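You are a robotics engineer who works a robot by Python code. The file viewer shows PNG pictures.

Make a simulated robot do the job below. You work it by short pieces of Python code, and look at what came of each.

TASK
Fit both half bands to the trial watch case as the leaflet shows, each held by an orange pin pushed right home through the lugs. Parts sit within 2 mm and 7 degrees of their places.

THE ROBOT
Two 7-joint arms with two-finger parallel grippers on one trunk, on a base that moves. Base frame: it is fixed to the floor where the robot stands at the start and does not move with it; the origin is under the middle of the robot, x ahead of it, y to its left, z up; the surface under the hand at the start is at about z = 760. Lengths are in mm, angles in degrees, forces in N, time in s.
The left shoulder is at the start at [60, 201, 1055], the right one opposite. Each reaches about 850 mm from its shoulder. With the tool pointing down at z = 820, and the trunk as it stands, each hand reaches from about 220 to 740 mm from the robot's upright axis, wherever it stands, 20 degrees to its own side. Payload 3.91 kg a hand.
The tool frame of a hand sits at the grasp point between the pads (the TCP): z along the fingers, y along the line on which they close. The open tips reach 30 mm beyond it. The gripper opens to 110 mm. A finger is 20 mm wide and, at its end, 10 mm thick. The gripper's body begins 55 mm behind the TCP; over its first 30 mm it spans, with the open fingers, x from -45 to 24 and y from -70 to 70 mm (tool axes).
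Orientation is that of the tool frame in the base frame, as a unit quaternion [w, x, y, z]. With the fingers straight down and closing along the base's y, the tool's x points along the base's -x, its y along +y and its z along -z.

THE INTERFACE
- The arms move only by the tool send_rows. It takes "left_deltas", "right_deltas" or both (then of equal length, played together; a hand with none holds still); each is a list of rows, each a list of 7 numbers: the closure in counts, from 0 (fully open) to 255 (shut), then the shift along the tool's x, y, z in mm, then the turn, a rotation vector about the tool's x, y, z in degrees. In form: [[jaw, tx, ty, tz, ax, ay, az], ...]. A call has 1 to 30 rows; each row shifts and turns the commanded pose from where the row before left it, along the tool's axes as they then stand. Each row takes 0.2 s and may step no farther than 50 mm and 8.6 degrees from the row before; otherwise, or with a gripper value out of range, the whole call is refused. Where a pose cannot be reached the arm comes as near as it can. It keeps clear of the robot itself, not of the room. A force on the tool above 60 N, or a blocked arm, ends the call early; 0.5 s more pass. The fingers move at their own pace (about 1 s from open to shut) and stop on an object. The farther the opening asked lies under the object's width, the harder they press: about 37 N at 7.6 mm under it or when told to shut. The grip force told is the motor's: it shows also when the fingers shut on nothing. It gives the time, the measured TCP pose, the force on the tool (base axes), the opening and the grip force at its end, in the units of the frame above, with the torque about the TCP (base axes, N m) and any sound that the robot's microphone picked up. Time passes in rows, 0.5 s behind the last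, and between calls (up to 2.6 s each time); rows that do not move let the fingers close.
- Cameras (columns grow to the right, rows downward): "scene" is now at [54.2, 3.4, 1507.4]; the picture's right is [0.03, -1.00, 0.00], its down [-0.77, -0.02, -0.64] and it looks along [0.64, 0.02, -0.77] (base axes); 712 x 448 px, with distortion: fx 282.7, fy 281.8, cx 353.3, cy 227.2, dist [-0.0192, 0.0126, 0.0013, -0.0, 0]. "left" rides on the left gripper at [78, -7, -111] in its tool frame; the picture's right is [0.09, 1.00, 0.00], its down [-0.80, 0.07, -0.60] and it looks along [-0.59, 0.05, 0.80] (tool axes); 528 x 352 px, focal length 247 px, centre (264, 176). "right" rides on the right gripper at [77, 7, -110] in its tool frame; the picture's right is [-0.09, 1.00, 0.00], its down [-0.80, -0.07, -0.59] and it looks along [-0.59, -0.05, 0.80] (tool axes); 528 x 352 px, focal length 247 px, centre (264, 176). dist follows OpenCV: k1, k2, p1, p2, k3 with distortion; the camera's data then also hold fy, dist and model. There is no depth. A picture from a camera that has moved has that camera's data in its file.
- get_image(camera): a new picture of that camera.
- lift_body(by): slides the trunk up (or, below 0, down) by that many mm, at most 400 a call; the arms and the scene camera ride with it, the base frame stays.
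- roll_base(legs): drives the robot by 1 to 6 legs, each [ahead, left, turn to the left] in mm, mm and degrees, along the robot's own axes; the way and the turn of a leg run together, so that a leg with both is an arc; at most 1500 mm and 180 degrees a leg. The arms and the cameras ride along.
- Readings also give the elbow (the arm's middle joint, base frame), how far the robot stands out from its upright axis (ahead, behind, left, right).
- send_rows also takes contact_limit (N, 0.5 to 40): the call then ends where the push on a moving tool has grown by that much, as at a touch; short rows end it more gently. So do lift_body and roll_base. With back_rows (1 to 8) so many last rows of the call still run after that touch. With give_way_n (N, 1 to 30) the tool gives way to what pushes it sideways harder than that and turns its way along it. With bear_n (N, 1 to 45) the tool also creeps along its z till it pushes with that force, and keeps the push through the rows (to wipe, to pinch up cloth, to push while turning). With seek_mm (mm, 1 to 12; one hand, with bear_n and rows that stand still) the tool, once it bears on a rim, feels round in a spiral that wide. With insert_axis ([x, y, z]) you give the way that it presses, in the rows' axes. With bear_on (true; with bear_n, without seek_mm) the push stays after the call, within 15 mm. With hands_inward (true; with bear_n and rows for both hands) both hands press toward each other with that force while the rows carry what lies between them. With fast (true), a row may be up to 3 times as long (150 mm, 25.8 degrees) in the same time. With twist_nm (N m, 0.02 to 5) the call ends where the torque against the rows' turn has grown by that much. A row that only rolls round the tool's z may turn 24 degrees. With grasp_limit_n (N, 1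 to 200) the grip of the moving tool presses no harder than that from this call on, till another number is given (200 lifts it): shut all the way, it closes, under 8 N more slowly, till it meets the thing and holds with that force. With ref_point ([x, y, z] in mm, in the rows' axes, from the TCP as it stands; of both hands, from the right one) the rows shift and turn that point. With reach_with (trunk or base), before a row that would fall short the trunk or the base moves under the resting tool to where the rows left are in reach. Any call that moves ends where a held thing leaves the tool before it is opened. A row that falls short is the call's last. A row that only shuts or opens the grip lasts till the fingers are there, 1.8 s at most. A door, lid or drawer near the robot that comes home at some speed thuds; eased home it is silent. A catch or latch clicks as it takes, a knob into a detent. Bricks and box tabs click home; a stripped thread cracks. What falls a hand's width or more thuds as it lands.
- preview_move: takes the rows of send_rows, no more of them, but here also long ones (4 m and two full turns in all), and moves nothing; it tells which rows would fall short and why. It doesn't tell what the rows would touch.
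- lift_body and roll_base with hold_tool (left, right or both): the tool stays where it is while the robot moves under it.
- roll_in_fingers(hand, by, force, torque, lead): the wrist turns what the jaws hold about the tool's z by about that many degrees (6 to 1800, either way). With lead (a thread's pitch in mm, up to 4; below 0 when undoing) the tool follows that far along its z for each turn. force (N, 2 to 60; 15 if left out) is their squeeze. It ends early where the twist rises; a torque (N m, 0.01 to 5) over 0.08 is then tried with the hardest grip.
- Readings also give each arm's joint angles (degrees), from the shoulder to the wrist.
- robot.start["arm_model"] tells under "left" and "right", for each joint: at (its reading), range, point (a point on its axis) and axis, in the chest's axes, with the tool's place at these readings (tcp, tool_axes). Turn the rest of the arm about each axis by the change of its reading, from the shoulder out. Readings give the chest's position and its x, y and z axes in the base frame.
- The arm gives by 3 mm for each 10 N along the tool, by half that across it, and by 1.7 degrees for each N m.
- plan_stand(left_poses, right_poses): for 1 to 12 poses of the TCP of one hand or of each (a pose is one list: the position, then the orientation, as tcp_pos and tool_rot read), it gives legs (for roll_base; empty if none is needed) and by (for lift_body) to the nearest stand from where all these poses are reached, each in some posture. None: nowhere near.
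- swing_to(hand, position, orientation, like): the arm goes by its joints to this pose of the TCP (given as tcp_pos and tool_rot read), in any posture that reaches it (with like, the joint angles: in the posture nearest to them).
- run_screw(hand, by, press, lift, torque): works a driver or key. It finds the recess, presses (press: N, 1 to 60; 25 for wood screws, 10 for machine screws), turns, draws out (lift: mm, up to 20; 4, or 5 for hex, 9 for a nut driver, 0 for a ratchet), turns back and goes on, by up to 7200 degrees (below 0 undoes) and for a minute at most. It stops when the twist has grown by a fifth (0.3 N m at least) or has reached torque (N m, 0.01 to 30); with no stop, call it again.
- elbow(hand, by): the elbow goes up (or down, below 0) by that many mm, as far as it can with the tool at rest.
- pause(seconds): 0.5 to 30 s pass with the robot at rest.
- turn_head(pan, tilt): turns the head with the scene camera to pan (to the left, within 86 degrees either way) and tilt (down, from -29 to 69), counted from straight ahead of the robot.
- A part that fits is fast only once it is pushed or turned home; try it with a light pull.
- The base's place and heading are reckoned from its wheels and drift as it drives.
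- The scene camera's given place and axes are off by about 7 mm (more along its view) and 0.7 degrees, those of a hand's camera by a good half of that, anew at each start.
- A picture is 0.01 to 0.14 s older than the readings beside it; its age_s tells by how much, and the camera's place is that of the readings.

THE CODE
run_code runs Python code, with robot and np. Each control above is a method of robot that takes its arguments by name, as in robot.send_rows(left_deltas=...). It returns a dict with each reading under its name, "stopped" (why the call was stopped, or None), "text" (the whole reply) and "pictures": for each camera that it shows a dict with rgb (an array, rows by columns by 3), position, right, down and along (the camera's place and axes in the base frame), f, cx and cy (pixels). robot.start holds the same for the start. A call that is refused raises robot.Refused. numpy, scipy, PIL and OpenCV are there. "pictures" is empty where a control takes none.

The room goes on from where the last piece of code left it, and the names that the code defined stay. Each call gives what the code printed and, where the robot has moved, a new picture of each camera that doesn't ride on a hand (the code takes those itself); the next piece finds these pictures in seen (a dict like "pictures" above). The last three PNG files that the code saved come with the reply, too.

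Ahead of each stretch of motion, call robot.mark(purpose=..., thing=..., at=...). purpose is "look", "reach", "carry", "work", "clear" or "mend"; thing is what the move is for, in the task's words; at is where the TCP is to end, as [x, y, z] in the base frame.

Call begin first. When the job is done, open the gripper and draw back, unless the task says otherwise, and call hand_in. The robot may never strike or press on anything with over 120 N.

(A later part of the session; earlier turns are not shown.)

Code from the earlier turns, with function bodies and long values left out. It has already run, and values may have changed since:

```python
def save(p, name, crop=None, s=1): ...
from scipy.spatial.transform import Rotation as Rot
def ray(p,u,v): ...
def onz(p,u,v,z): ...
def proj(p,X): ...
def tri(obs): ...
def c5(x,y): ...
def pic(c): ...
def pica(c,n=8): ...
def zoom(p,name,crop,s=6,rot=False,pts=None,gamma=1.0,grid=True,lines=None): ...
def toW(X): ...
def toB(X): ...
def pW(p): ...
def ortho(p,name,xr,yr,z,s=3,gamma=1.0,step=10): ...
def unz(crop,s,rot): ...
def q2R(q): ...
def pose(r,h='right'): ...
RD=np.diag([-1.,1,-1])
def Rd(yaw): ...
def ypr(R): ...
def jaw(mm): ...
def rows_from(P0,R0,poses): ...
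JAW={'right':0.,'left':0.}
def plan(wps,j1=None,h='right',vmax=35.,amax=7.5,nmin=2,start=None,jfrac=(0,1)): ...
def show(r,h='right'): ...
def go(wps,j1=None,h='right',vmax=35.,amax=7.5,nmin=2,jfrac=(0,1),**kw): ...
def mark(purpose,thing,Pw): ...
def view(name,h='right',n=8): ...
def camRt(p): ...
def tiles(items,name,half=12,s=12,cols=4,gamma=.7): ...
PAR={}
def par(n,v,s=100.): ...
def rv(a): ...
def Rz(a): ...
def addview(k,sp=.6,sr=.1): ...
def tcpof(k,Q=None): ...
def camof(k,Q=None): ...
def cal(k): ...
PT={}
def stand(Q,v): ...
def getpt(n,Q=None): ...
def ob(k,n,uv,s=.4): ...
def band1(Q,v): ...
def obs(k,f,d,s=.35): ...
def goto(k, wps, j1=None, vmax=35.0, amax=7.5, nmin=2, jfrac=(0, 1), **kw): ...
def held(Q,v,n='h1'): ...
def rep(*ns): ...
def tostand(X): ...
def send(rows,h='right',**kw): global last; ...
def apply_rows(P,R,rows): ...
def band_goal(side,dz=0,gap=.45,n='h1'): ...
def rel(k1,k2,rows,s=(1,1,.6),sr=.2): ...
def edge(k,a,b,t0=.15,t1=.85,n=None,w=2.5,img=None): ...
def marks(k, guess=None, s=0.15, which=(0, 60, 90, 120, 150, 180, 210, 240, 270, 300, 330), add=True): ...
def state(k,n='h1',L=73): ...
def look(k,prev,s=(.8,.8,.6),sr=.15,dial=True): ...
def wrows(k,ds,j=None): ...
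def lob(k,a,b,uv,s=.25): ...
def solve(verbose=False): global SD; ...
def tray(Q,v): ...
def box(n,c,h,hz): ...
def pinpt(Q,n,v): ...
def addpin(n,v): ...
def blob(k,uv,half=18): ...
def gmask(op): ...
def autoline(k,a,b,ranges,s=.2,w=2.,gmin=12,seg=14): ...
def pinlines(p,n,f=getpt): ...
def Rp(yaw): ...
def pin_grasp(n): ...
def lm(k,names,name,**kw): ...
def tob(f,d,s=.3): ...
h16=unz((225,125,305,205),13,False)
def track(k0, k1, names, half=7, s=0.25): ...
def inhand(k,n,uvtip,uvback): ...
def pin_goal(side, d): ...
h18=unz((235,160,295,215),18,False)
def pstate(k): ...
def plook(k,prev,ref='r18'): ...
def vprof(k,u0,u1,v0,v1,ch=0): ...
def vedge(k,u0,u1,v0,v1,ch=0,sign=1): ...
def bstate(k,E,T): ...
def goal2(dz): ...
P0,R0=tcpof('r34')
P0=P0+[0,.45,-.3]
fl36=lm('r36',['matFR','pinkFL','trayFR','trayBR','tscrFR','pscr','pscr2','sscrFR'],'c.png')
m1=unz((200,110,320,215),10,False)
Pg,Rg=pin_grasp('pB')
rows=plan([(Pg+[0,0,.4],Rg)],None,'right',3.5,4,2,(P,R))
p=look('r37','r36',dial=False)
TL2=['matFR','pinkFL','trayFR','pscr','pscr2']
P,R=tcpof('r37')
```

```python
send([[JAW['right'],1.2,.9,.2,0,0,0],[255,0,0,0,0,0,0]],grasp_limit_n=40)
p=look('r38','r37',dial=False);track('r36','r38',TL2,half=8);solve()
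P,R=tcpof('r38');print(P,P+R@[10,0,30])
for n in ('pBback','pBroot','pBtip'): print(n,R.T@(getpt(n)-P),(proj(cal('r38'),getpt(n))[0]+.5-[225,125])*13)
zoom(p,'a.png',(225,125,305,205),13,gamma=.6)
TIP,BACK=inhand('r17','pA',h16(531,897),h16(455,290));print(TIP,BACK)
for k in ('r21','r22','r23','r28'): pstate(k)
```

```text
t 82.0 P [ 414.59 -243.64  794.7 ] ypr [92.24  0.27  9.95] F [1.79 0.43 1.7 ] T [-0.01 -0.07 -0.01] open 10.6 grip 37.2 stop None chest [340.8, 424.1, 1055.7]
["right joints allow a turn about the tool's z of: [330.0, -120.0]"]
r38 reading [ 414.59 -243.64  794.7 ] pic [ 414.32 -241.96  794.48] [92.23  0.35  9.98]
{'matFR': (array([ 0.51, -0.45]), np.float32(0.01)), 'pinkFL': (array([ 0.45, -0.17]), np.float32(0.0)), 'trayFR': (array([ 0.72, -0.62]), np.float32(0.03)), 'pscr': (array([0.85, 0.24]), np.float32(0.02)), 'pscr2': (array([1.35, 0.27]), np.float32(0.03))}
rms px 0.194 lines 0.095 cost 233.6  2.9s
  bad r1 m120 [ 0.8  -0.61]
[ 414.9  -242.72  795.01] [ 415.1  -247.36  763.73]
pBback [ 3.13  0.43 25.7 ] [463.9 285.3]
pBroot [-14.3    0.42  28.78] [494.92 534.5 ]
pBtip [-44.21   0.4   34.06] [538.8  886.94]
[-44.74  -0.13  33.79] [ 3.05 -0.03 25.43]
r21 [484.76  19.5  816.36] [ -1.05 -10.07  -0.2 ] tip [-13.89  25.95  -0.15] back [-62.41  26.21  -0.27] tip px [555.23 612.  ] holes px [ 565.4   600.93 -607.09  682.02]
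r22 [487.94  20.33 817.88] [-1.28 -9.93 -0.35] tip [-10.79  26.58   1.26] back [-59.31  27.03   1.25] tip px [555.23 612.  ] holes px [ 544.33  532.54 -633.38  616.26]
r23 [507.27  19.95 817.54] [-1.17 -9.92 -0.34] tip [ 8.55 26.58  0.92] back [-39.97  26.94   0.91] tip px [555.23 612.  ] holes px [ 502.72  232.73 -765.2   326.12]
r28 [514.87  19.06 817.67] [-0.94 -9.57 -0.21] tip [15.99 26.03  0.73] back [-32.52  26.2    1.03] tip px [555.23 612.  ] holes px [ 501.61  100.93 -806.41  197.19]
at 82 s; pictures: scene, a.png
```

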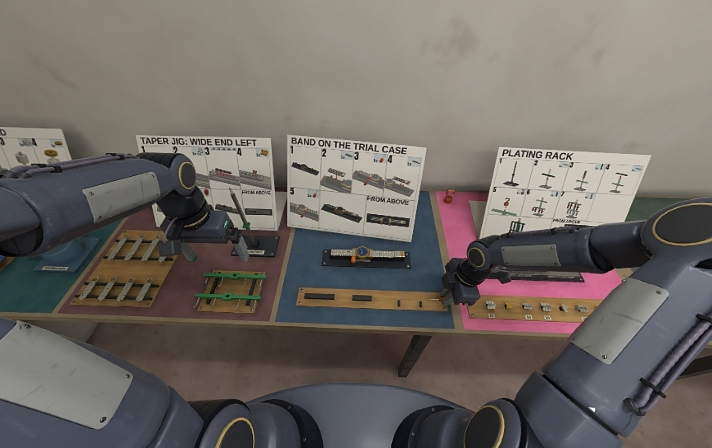

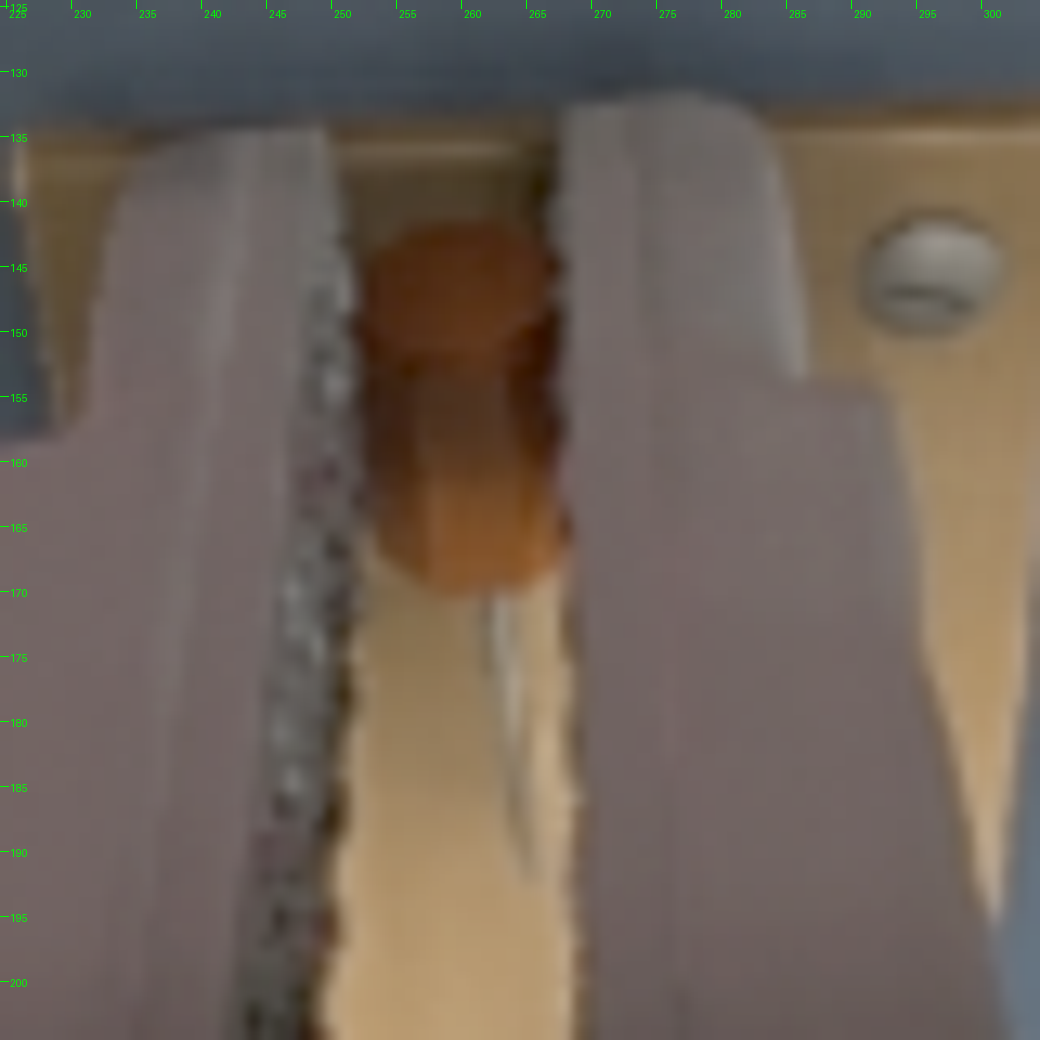

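```python
TIP1,BACK1=TIP,BACK
TIP,BACK=inhand('r38','pB',h16(530,894),h16(456,289));print(TIP,BACK)
Pg,Rg=pin_goal('R',-6);Pg=Pg+[0,0,.8];print(Pg)
P0,R0=tcpof('r38')
mark('carry','orange pin',Pg)
Pa=Pg+Rz(PAR['st'][3])@[-7,0,0]
rows=plan([(P0+[0,0,20],R0),([432,-125,828],Rp(42)),(Pa,Rg)],None,'right',15,8.2,2,(P0,R0))
rows+=rows_from(Pa,Rg,[(Pa+(Pg-Pa)*s,Rg,255) for s in (.5,.8,.93,1)])
send(rows)
p=look('r39','r38',(1.5,1.5,1),.3,dial=False);p=cal('r39')
zoom(p,'a.png',(235,160,295,215),18,gamma=.6)
zoom(p,'b.png',(100,130,460,225),4,gamma=.7)
fl39=lm('r39',['restFRt','restBRt','restFLt','restBLt','blkABLt','sscrFL','sscrFR','lugLNo'],'c.png',gamma=.6)
```

```text
[-44.81  -0.19  34.15] [ 2.93  0.01 25.74]
[476.99 -32.92 817.71]
t 86.2 P [476.2  -32.75 817.8 ] ypr [-0.42 -9.84 -0.22] F [-0.24  0.32  0.8 ] T [0.03 0.01 0.02] open 10.6 grip 37.3 stop None chest [341.9, 424.0, 1055.4]
["right joints allow a turn about the tool's z of: [200.0, -250.0]"]
r39 reading [476.2  -32.75 817.8 ] pic [474.35 -32.08 816.85] [-0.43 -9.78 -0.23]
at 86 s; pictures: scene, a.png, b.png, c.png
```

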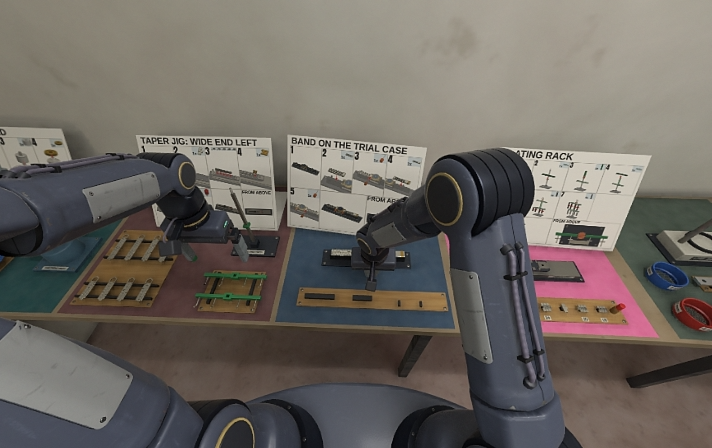

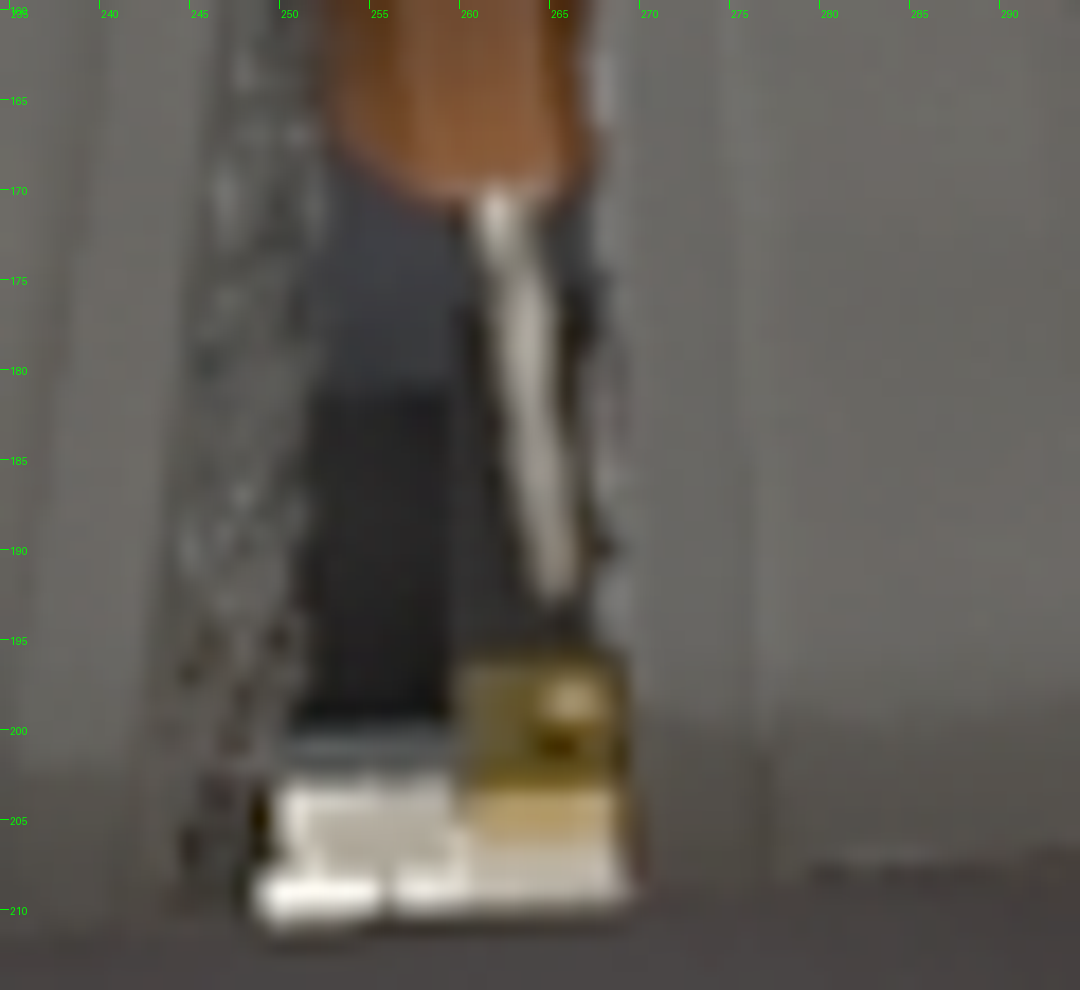

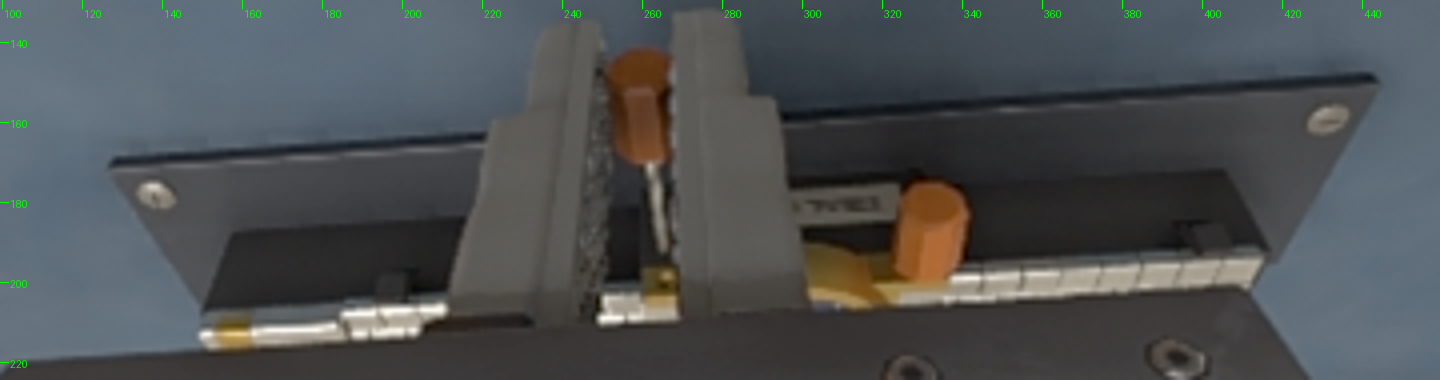

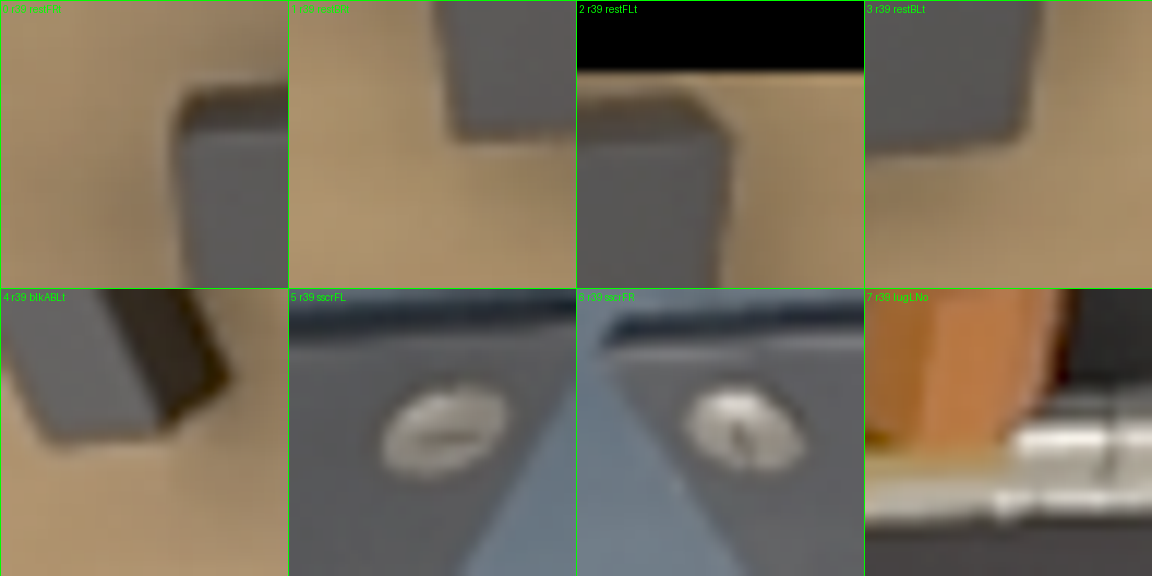

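```python
tob(fl39,dict(restFRt=(168,136),restFRb=(185,91),restBRt=(452,146),restFLb=(687,87),restFLt=(738,131),restBLt=(1025,144),blkABLt=(168,437),blkABLb=(237,380),blkABRt=(50,450),sscrFL=(445,430),sscrFR=(744,429)))
obs('r39',h18,dict(hRN=(567,715),lugRNb=(460,662),lugRNo=(461,790)),.35)
solve();autoline('r39','trayBL','trayBR',[(.05,.9)],.3);solve()
TIP,BACK=inhand('r38','pB',h18(556,609),h16(456,289));print(TIP,BACK)
pstate('r39');rep('hy','st')
```

```text
rms px 0.195 lines 0.094 cost 242.1  3.0s
  bad r1 m120 [ 0.8  -0.61]
r39 trayBL trayBR [-0.38 -0.39 -0.37 -0.34 -0.27 -0.22 -0.22 -0.13 -0.03 -0.08  0.01  0.02  0.05  0.13  0.09  0.06  0.15  0.17  0.26]
rms px 0.195 lines 0.092 cost 243.2  1.5s
  bad r1 m120 [ 0.8  -0.61]
[-44.79  -0.13  34.09] [ 3.   -0.   25.68]
r39 [475.16 -33.03 817.39] [-0.5  -9.8  -0.28] tip [-22.71 -26.32   0.36] back [-71.24 -26.51   0.51] tip px [556. 609.] holes px [1730.47  643.91  565.64  713.08]
hy [26.47] +- [0.1]
st [548.2   -7.69 791.07  -0.86] +- [0.27 0.25 0.99 0.09]
at 86 s; pictures: none, as the robot has not moved
```

```python
SL=['restBRt','restBLt','blkABLb','blkABRt','sscrFL','sscrFR','lugRNb']
mark('work','orange pin',pin_goal('R',30.6)[0])
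send(wrows('r39',[[1.6,-.1,.25],[1.6,-.1,.25],[1.4,0,0],[1,0,0],[.7,0,0]]),contact_limit=3)
plook('r40','r39','r39')
```

```text
t 87.7 P [482.37 -33.09 818.  ] ypr [-0.4  -9.91 -0.07] F [ 0.45 -0.79 -0.8 ] T [ 0.   -0.02  0.02] open 10.6 grip 36.7 stop None chest [341.9, 424.0, 1055.4]
["right joints allow a turn about the tool's z of: [200.0, -250.0]"]
r40 reading [482.37 -33.09 818.  ] pic [482.83 -33.67 818.15] [-0.46 -9.78 -0.18]
{'restBRt': (array([ 0.58, -0.02]), np.float32(0.01)), 'restBLt': (array([1.03, 0.02]), np.float32(0.01)), 'blkABLb': (array([ 0.35, -0.56]), np.float32(0.01)), 'blkABRt': (array([0.58, 0.02]), np.float32(0.01)), 'sscrFL': (array([1.34, 0.35]), np.float32(0.02)), 'sscrFR': (array([0.47, 0.18]), np.float32(0.02)), 'lugRNb': (array([-1.56,  0.54]), np.float32(0.43))}
rms px 0.196 lines 0.092 cost 250.2  2.3s
  bad r1 m120 [ 0.8  -0.61]
r40 [482.71 -33.81 817.7 ] [-0.48 -9.85 -0.26] tip [-15.14 -26.97   0.69] back [-63.66 -27.18   0.8 ] tip px [556.01 608.96] holes px [1763.52  528.79  567.57  601.18]
at 88 s; pictures: scene, a.png
```

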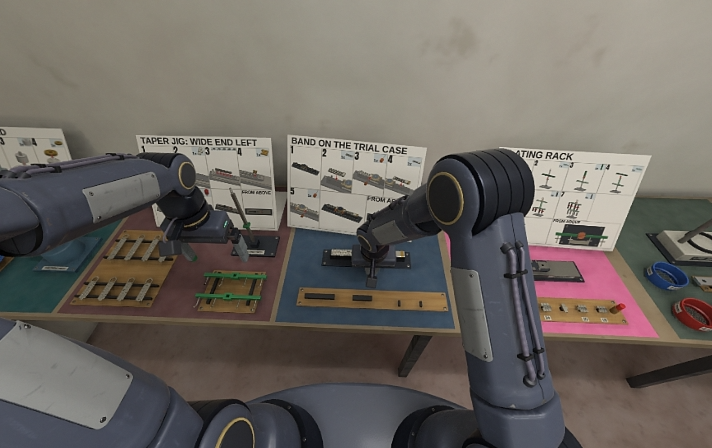

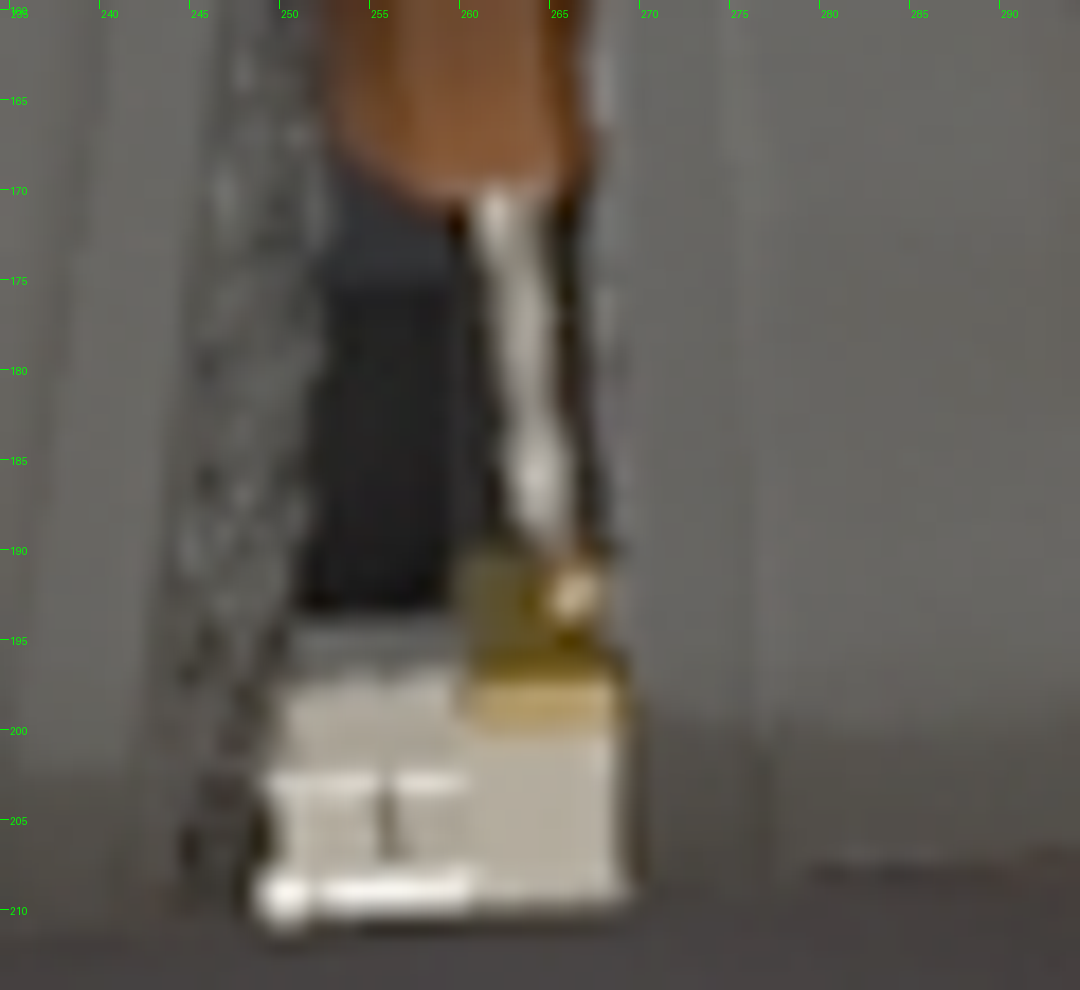

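```python
send(wrows('r40',[[.4,.2,.1],[.5,.15,.1]]+[[.7,0,0]]*4+[[1,0,0]]*4+[[1.6,0,0]]*10),contact_limit=6)
plook('r41','r40','r39')
```

```text
t 92.1 P [507.22 -33.94 817.9 ] ypr [-0.79 -9.76 -0.4 ] F [ 0.61 -0.67  0.7 ] T [0.02 0.01 0.01] open 10.6 grip 37.0 stop None chest [342.0, 423.8, 1055.4]
["right joints allow a turn about the tool's z of: [190.0, -240.0]"]
r41 reading [507.22 -33.94 817.9 ] pic [505.61 -33.08 818.72] [-0.99 -9.81 -0.36]
{'sscrFL': (array([0.23, 0.81]), np.float32(0.03)), 'sscrFR': (array([0.09, 0.43]), np.float32(0.02)), 'lugRNb': (array([ 1.02, -7.28]), np.float32(0.48))}
rms px 0.196 lines 0.092 cost 253.1  2.4s
  bad r1 m120 [ 0.8  -0.61]
r41 [505.88 -33.72 818.15] [-0.77 -9.8  -0.31] tip [  8.01 -26.8    1.09] back [-40.52 -26.76   1.24] tip px [555.95 608.99] holes px [1824.02  145.29  519.13  234.32]
at 92 s; pictures: scene, a.png
```

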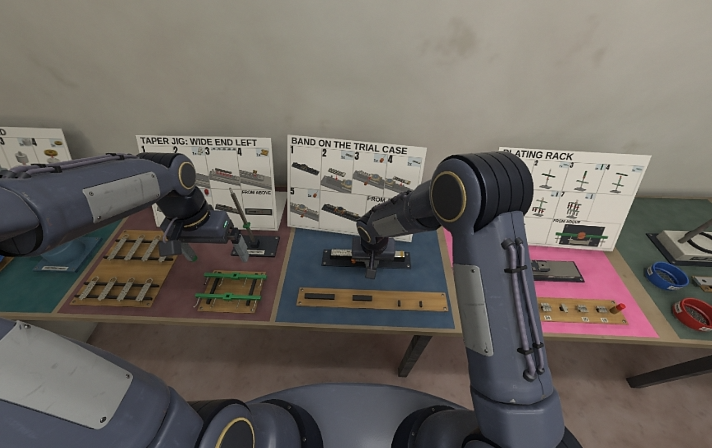

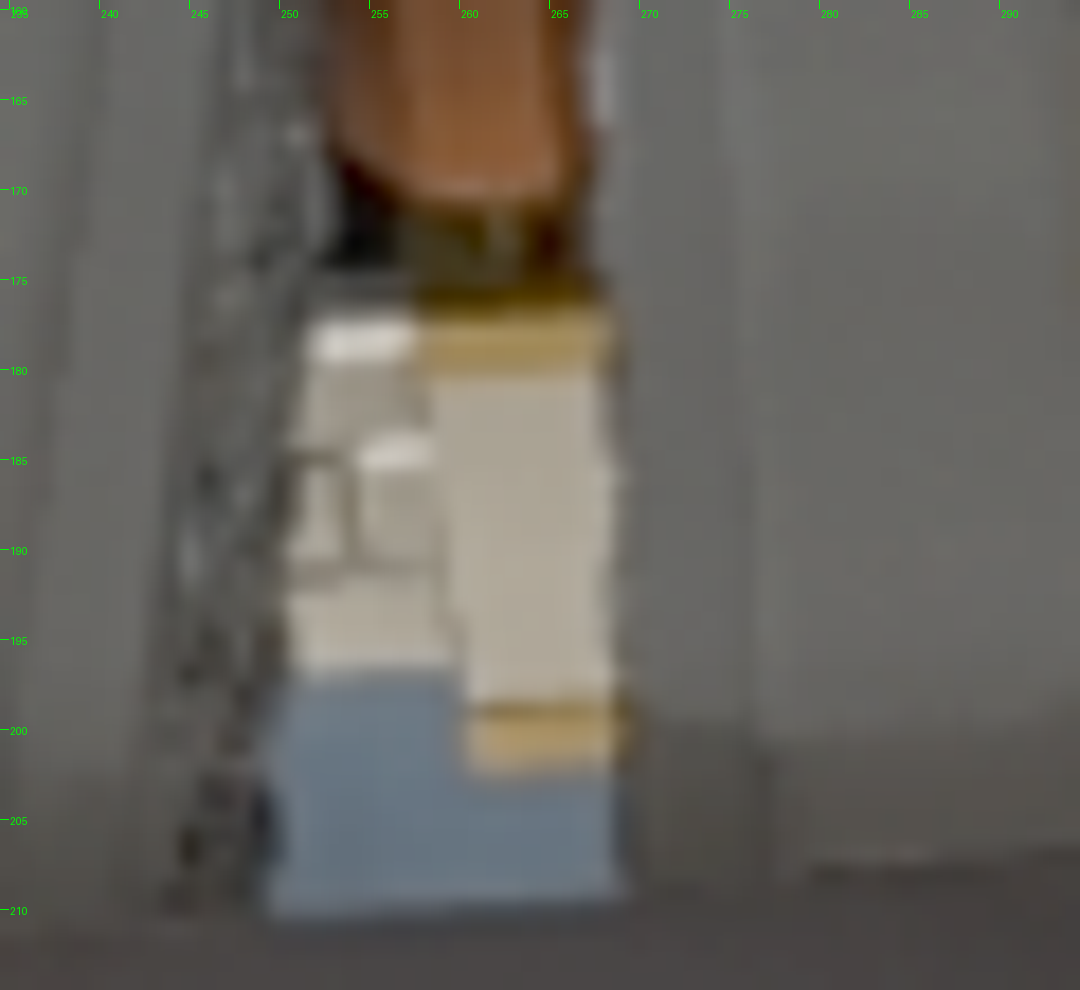

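```python
HEAD=[float(x) for x in BACK+(TIP-BACK)*18/48.5]
rows=wrows('r41',[[1,0,0]]*8+[[1.2,0,0]]*6+[[0,0,0]]*2)
for r_ in rows[8:14]: r_[5]=-.14
send(rows,ref_point=HEAD,contact_limit=22)
p=view('r42');addview('r42',[1.3,1.3,.7],.13);track('r39','r42',SL,half=5);solve();pstate('r42')
for k in ('r27','r42'):
    print(k,'lug/band',vedge(k,258,266,170,177,2),'head back',vedge(k,257,263,138,146,0))
zoom(p,'a.png',(235,160,295,215),18,gamma=.6)
zoom(p,'b.png',(210,120,370,215),8,gamma=.6)
```

```text
t 95.5 P [513.42 -34.14 817.2 ] ypr [-0.64 -9.83 -0.24] F [-17.83   0.89   7.2 ] T [ 0.01  0.23 -0.04] open 10.6 grip 37.2 stop None chest [340.2, 424.7, 1054.5]
["right joints allow a turn about the tool's z of: [190.0, -240.0]"]
r42 reading [513.42 -34.14 817.2 ] pic [513.97 -31.97 818.16] [-0.73 -9.73 -0.18]
{'sscrFL': (array([ 0.83, -0.14]), np.float32(0.03)), 'sscrFR': (array([1.19, 0.02]), np.float32(0.04)), 'lugRNb': (array([4.01, 1.95]), np.float32(0.47))}
rms px 0.195 lines 0.092 cost 253.4  3.2s
  bad r1 m120 [ 0.8  -0.61]
r42 [513.54 -33.42 818.14] [-0.71 -9.77 -0.21] tip [ 15.64 -26.32   1.06] back [-32.88 -26.32   1.24] tip px [556.   609.05] holes px [1836.17    7.25  491.38  101.74]
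r27 lug/band 173.46145610278373 head back 141.24850299401197
r42 lug/band 173.3273092369478 head back 141.25528700906344
at 96 s; pictures: scene, a.png, b.png
```

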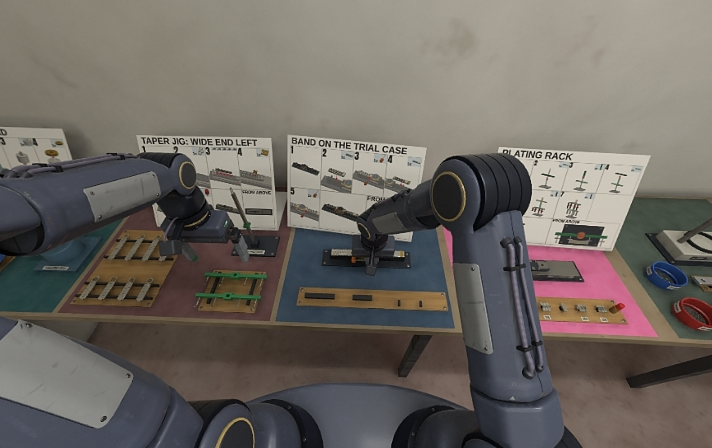

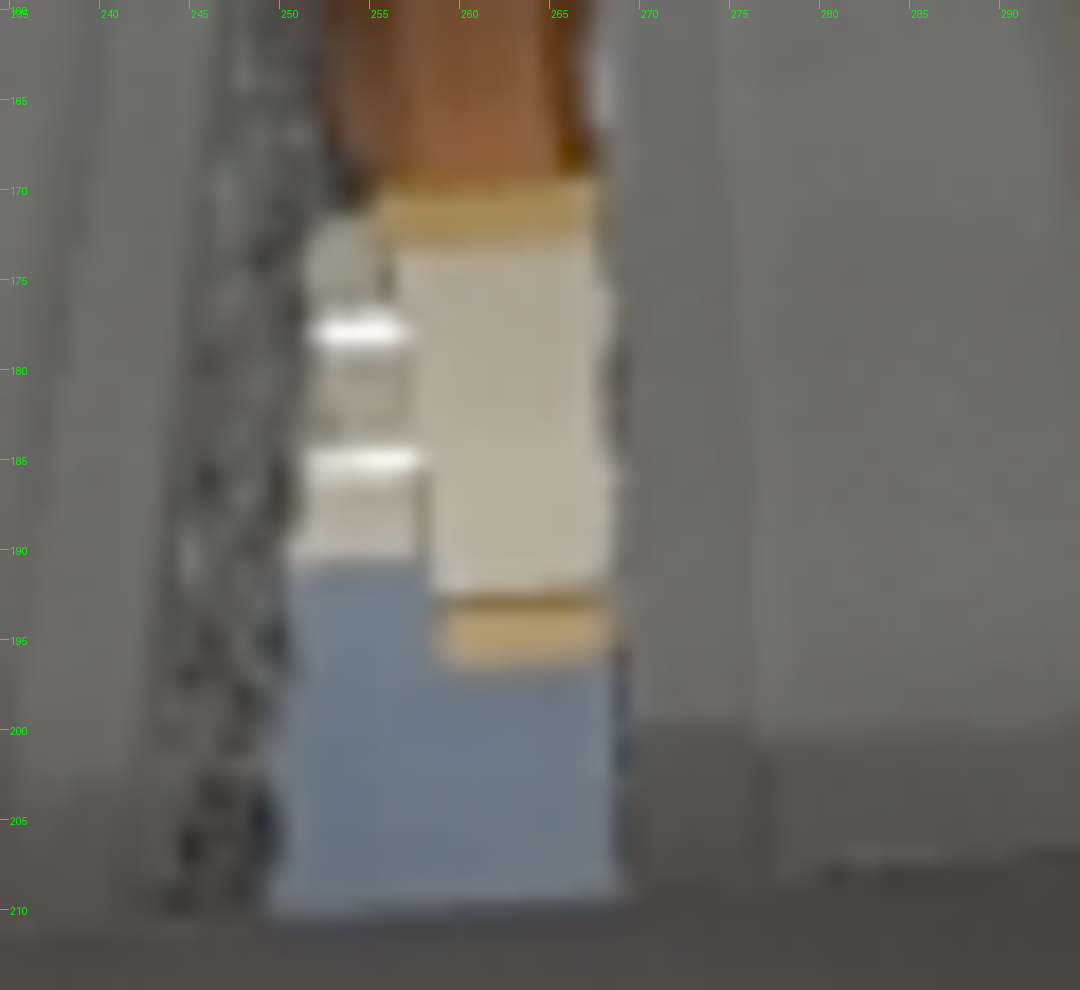

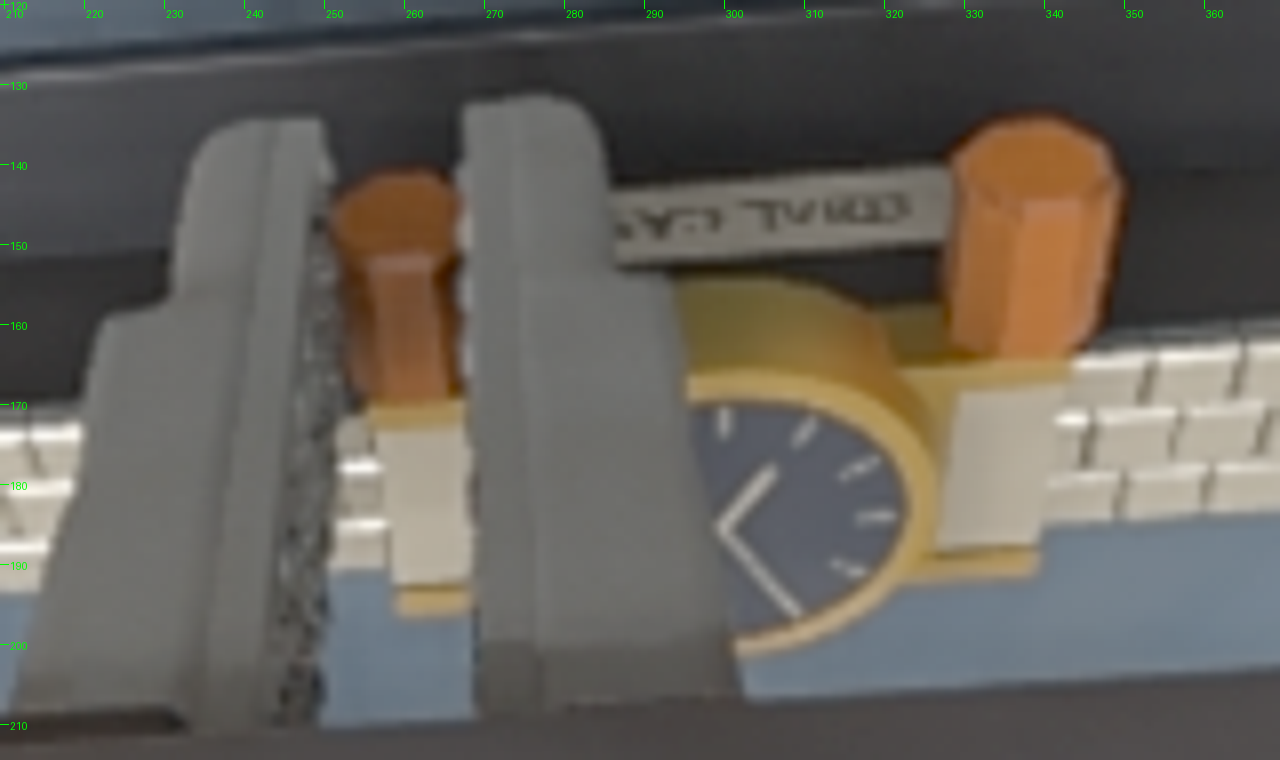

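```python
rows=wrows('r41',[[-6.7/4,0,0]]*4+[[0,0,0]]*2)
for r_ in rows[:4]: r_[5]=.84/4
send(rows,ref_point=HEAD)
p=view('r43')
print('lug/band',vedge('r43',258,266,170,177,2),'head back',vedge('r43',257,263,138,146,0))
zoom(p,'a.png',(210,120,370,215),8,gamma=.6)
```

```text
t 96.8 P [513.34 -34.2  817.1 ] ypr [-0.51 -9.91 -0.08] F [-3.47  0.69  1.7 ] T [ 0.03 -0.   -0.02] open 10.6 grip 37.1 stop None chest [342.2, 425.3, 1054.0]
["right joints allow a turn about the tool's z of: [190.0, -240.0]"]
lug/band 173.42546583850933 head back 141.24303405572755
at 97 s; pictures: scene, a.png
```

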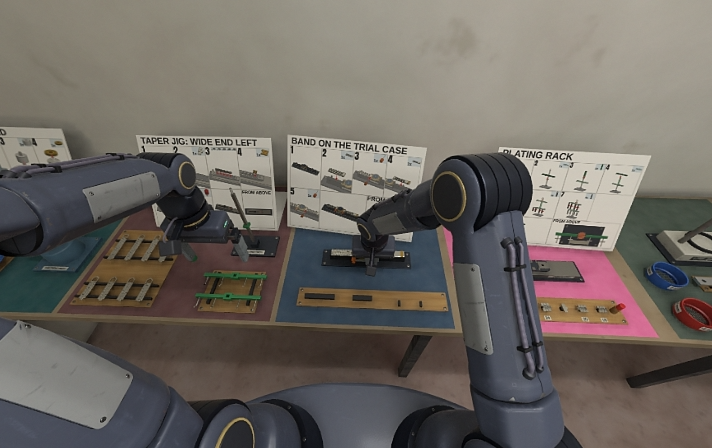

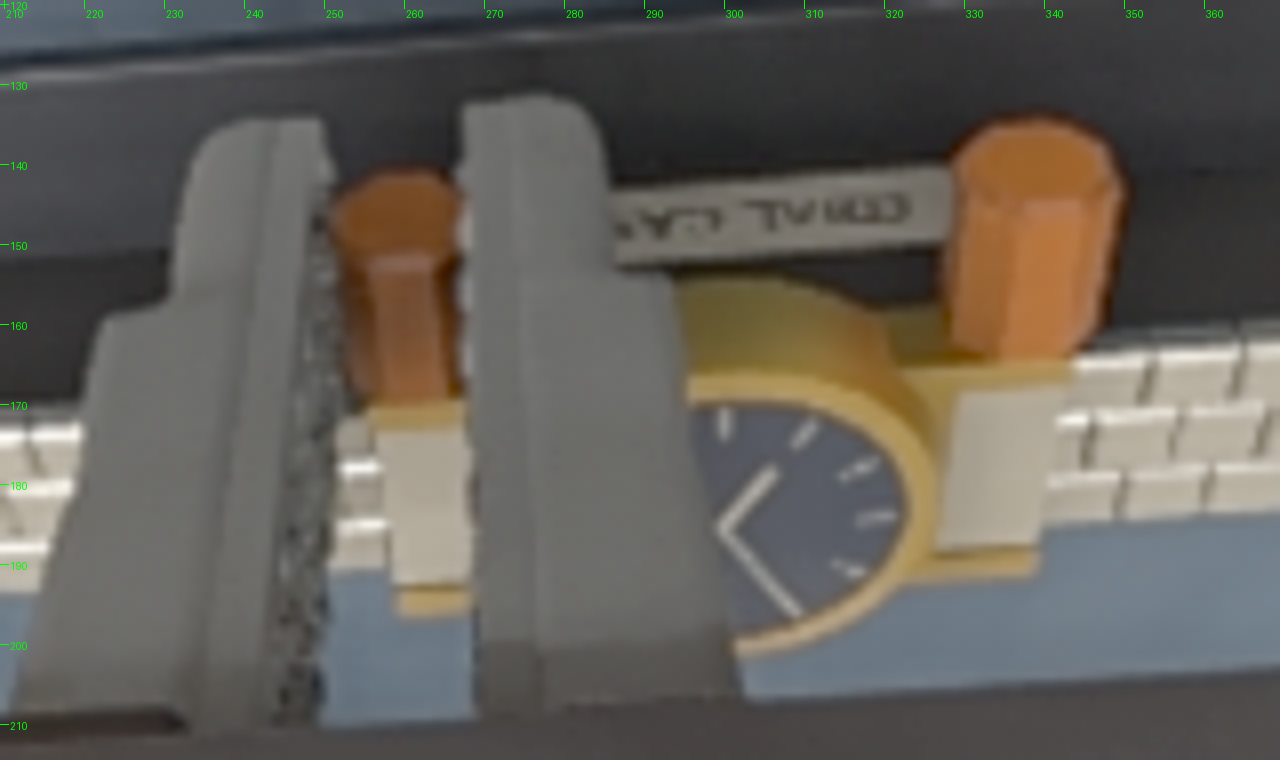

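```python
P0,R0=tcpof('r42')
mark('clear','orange pin',[505,-34,862])
rows=wrows('r41',[[-.9,0,.2],[0,0,0]])+[[jaw(18),0,0,0,0,0,0]]
send(rows)
p=view('r44');zoom(p,'c.png',(210,120,370,215),8,gamma=.6)
rows=plan([(P0+[-2,0,20],R0),([505,-34,862],Rz(-.8)@rv([0,-4,0])@RD)],0,'right',9,4,2,(P0,R0),(.7,1))
send(rows+[[0,0,0,0,0,0,0]])
p=view('r45',n=12);addview('r45',[1.3,1.3,.7],.13);marks('r45');track('r39','r45',['sscrFL','sscrFR'],half=6);solve();p=cal('r45')
zoom(p,'a.png',(110,100,460,215),4,rot=True,gamma=.7)
zoom(p,'b.png',(240,125,345,195),13,rot=True,gamma=.7)
```

```text
t 97.9 P [514.47 -33.37 816.9 ] ypr [-0.65 -9.86 -0.35] F [ 0.67  0.61 -0.2 ] T [-0.01 -0.03 -0.03] open 17.8 grip 0.0 stop None chest [342.4, 425.1, 1054.0]
["right joints allow a turn about the tool's z of: [190.0, -240.0]"]
t 99.6 P [505.1  -34.25 862.1 ] ypr [-0.75 -4.03  0.2 ] F [ 0.35  0.87 -0.1 ] T [ 0.01  0.02 -0.01] open 110.4 grip 0.1 stop None chest [342.3, 425.0, 1054.1]
["right joints allow a turn about the tool's z of: [190.0, -240.0]"]
r45 reading [505.1  -34.25 862.1 ] pic [505.29 -35.57 862.88] [-0.81 -3.97  0.2 ]
shift [-1.   0.5]
{'sscrFL': (array([-0.88,  0.14]), np.float32(0.05)), 'sscrFR': (array([-0.91, -0.04]), np.float32(0.04))}
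rms px 0.196 lines 0.092 cost 272.1  3.2s
  bad r1 m120 [ 0.8 -0.6]
at 100 s; pictures: scene, c.png, a.png, b.png
```

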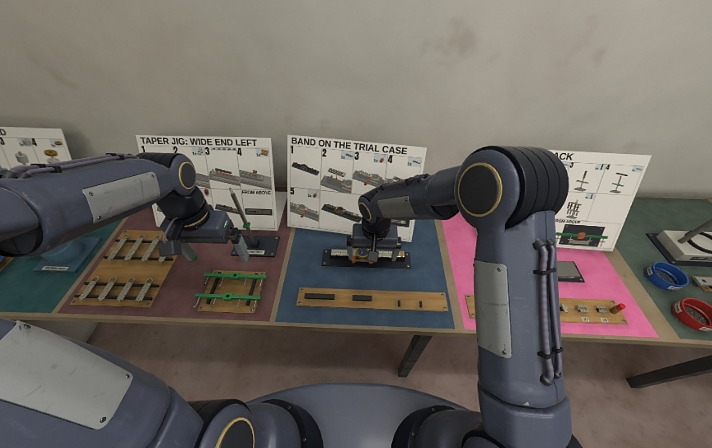

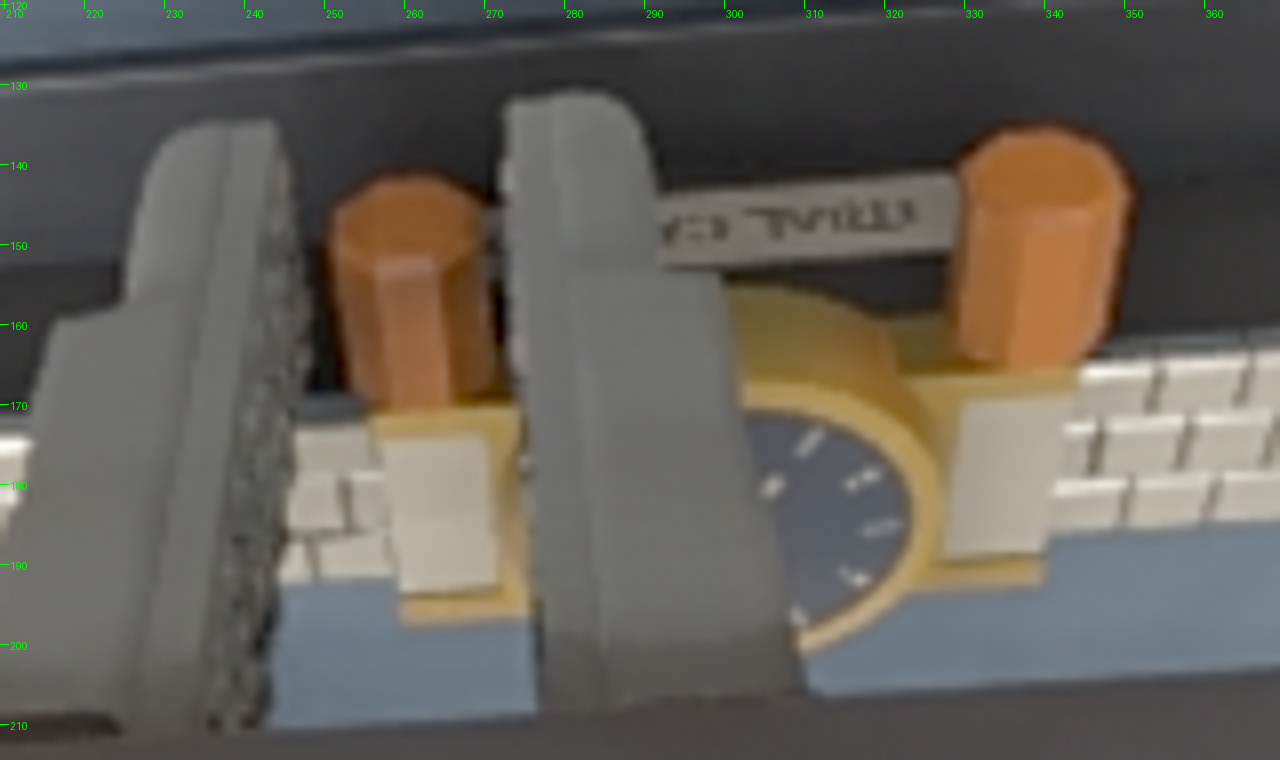

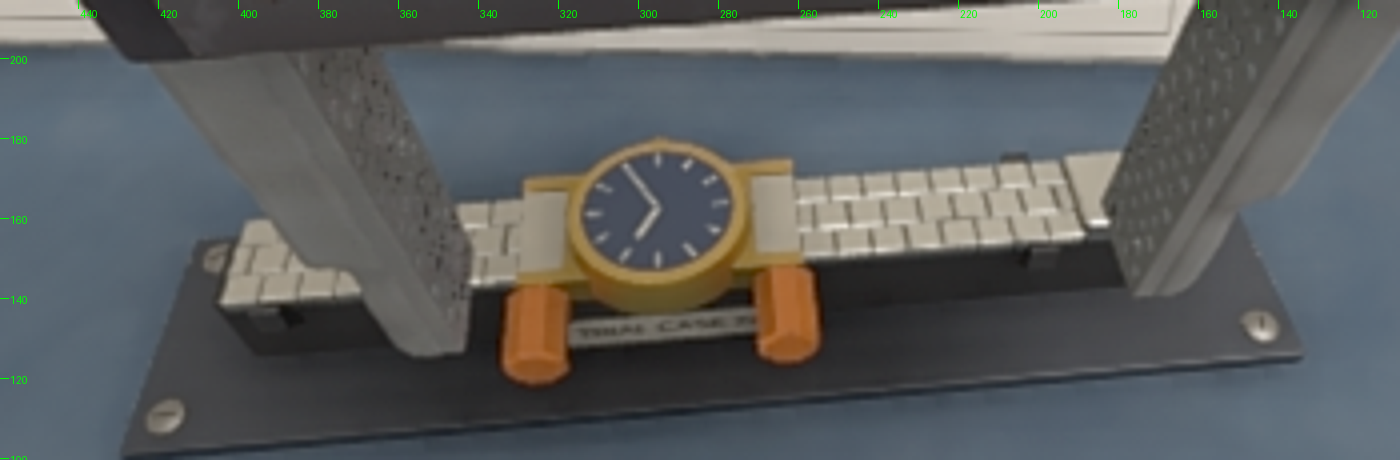

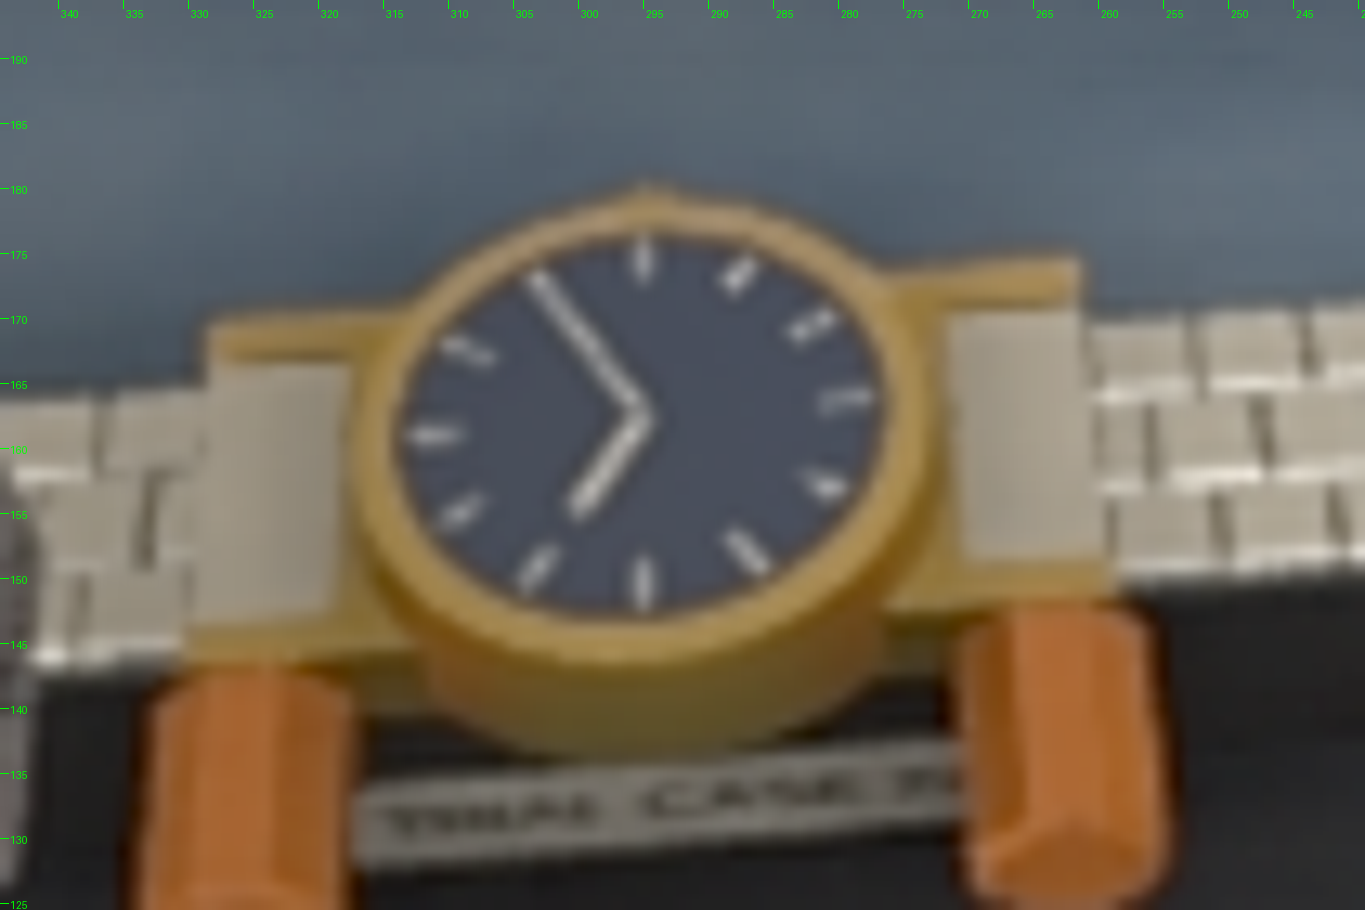

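```python
n1=unz((240,125,345,195),13,True);n2=unz((110,100,460,215),4,True)
zc=PAR['st'][2]
print('back R',tostand(onz(cal('r45'),*n1(1072,868),zc)),'back L',tostand(onz(cal('r45'),*n2(535,370),zc)),'home would be x=',-PAR['lug'][1]-PAR['pind'][1],'y=+-',PAR['hy'])
mark('clear','trial watch case',[440,-110,960])
goto('r45',[([440,-110,960],Rd(-.8))],vmax=28)
p=view('r46',n=12);zoom(p,'a.png',(170,110,450,215),5,rot=True,gamma=.7)
S2=pica('scene');zoom(S2,'b.png',(270,128,470,335),5)
L2=pica('left');zoom(L2,'c.png',(0,110,160,250),8,rot=True,gamma=.8)
```

```text
back R [-32.42 -26.32   0.  ] back L [-32.85  26.11   0.  ] home would be x= -32.526854223547375 y=+- [26.48]
t 101.3 P [ 437.42 -111.23  961.8 ] ypr [-0.62 -0.29  0.21] F [ 0.85  0.37 -0.5 ] T [-0.01  0.   -0.03] open 110.4 grip 0.0 stop None chest [342.0, 425.0, 1054.0]
["right joints allow a turn about the tool's z of: [210.0, -230.0]"]
at 101 s; pictures: scene, a.png, b.png, c.png
```

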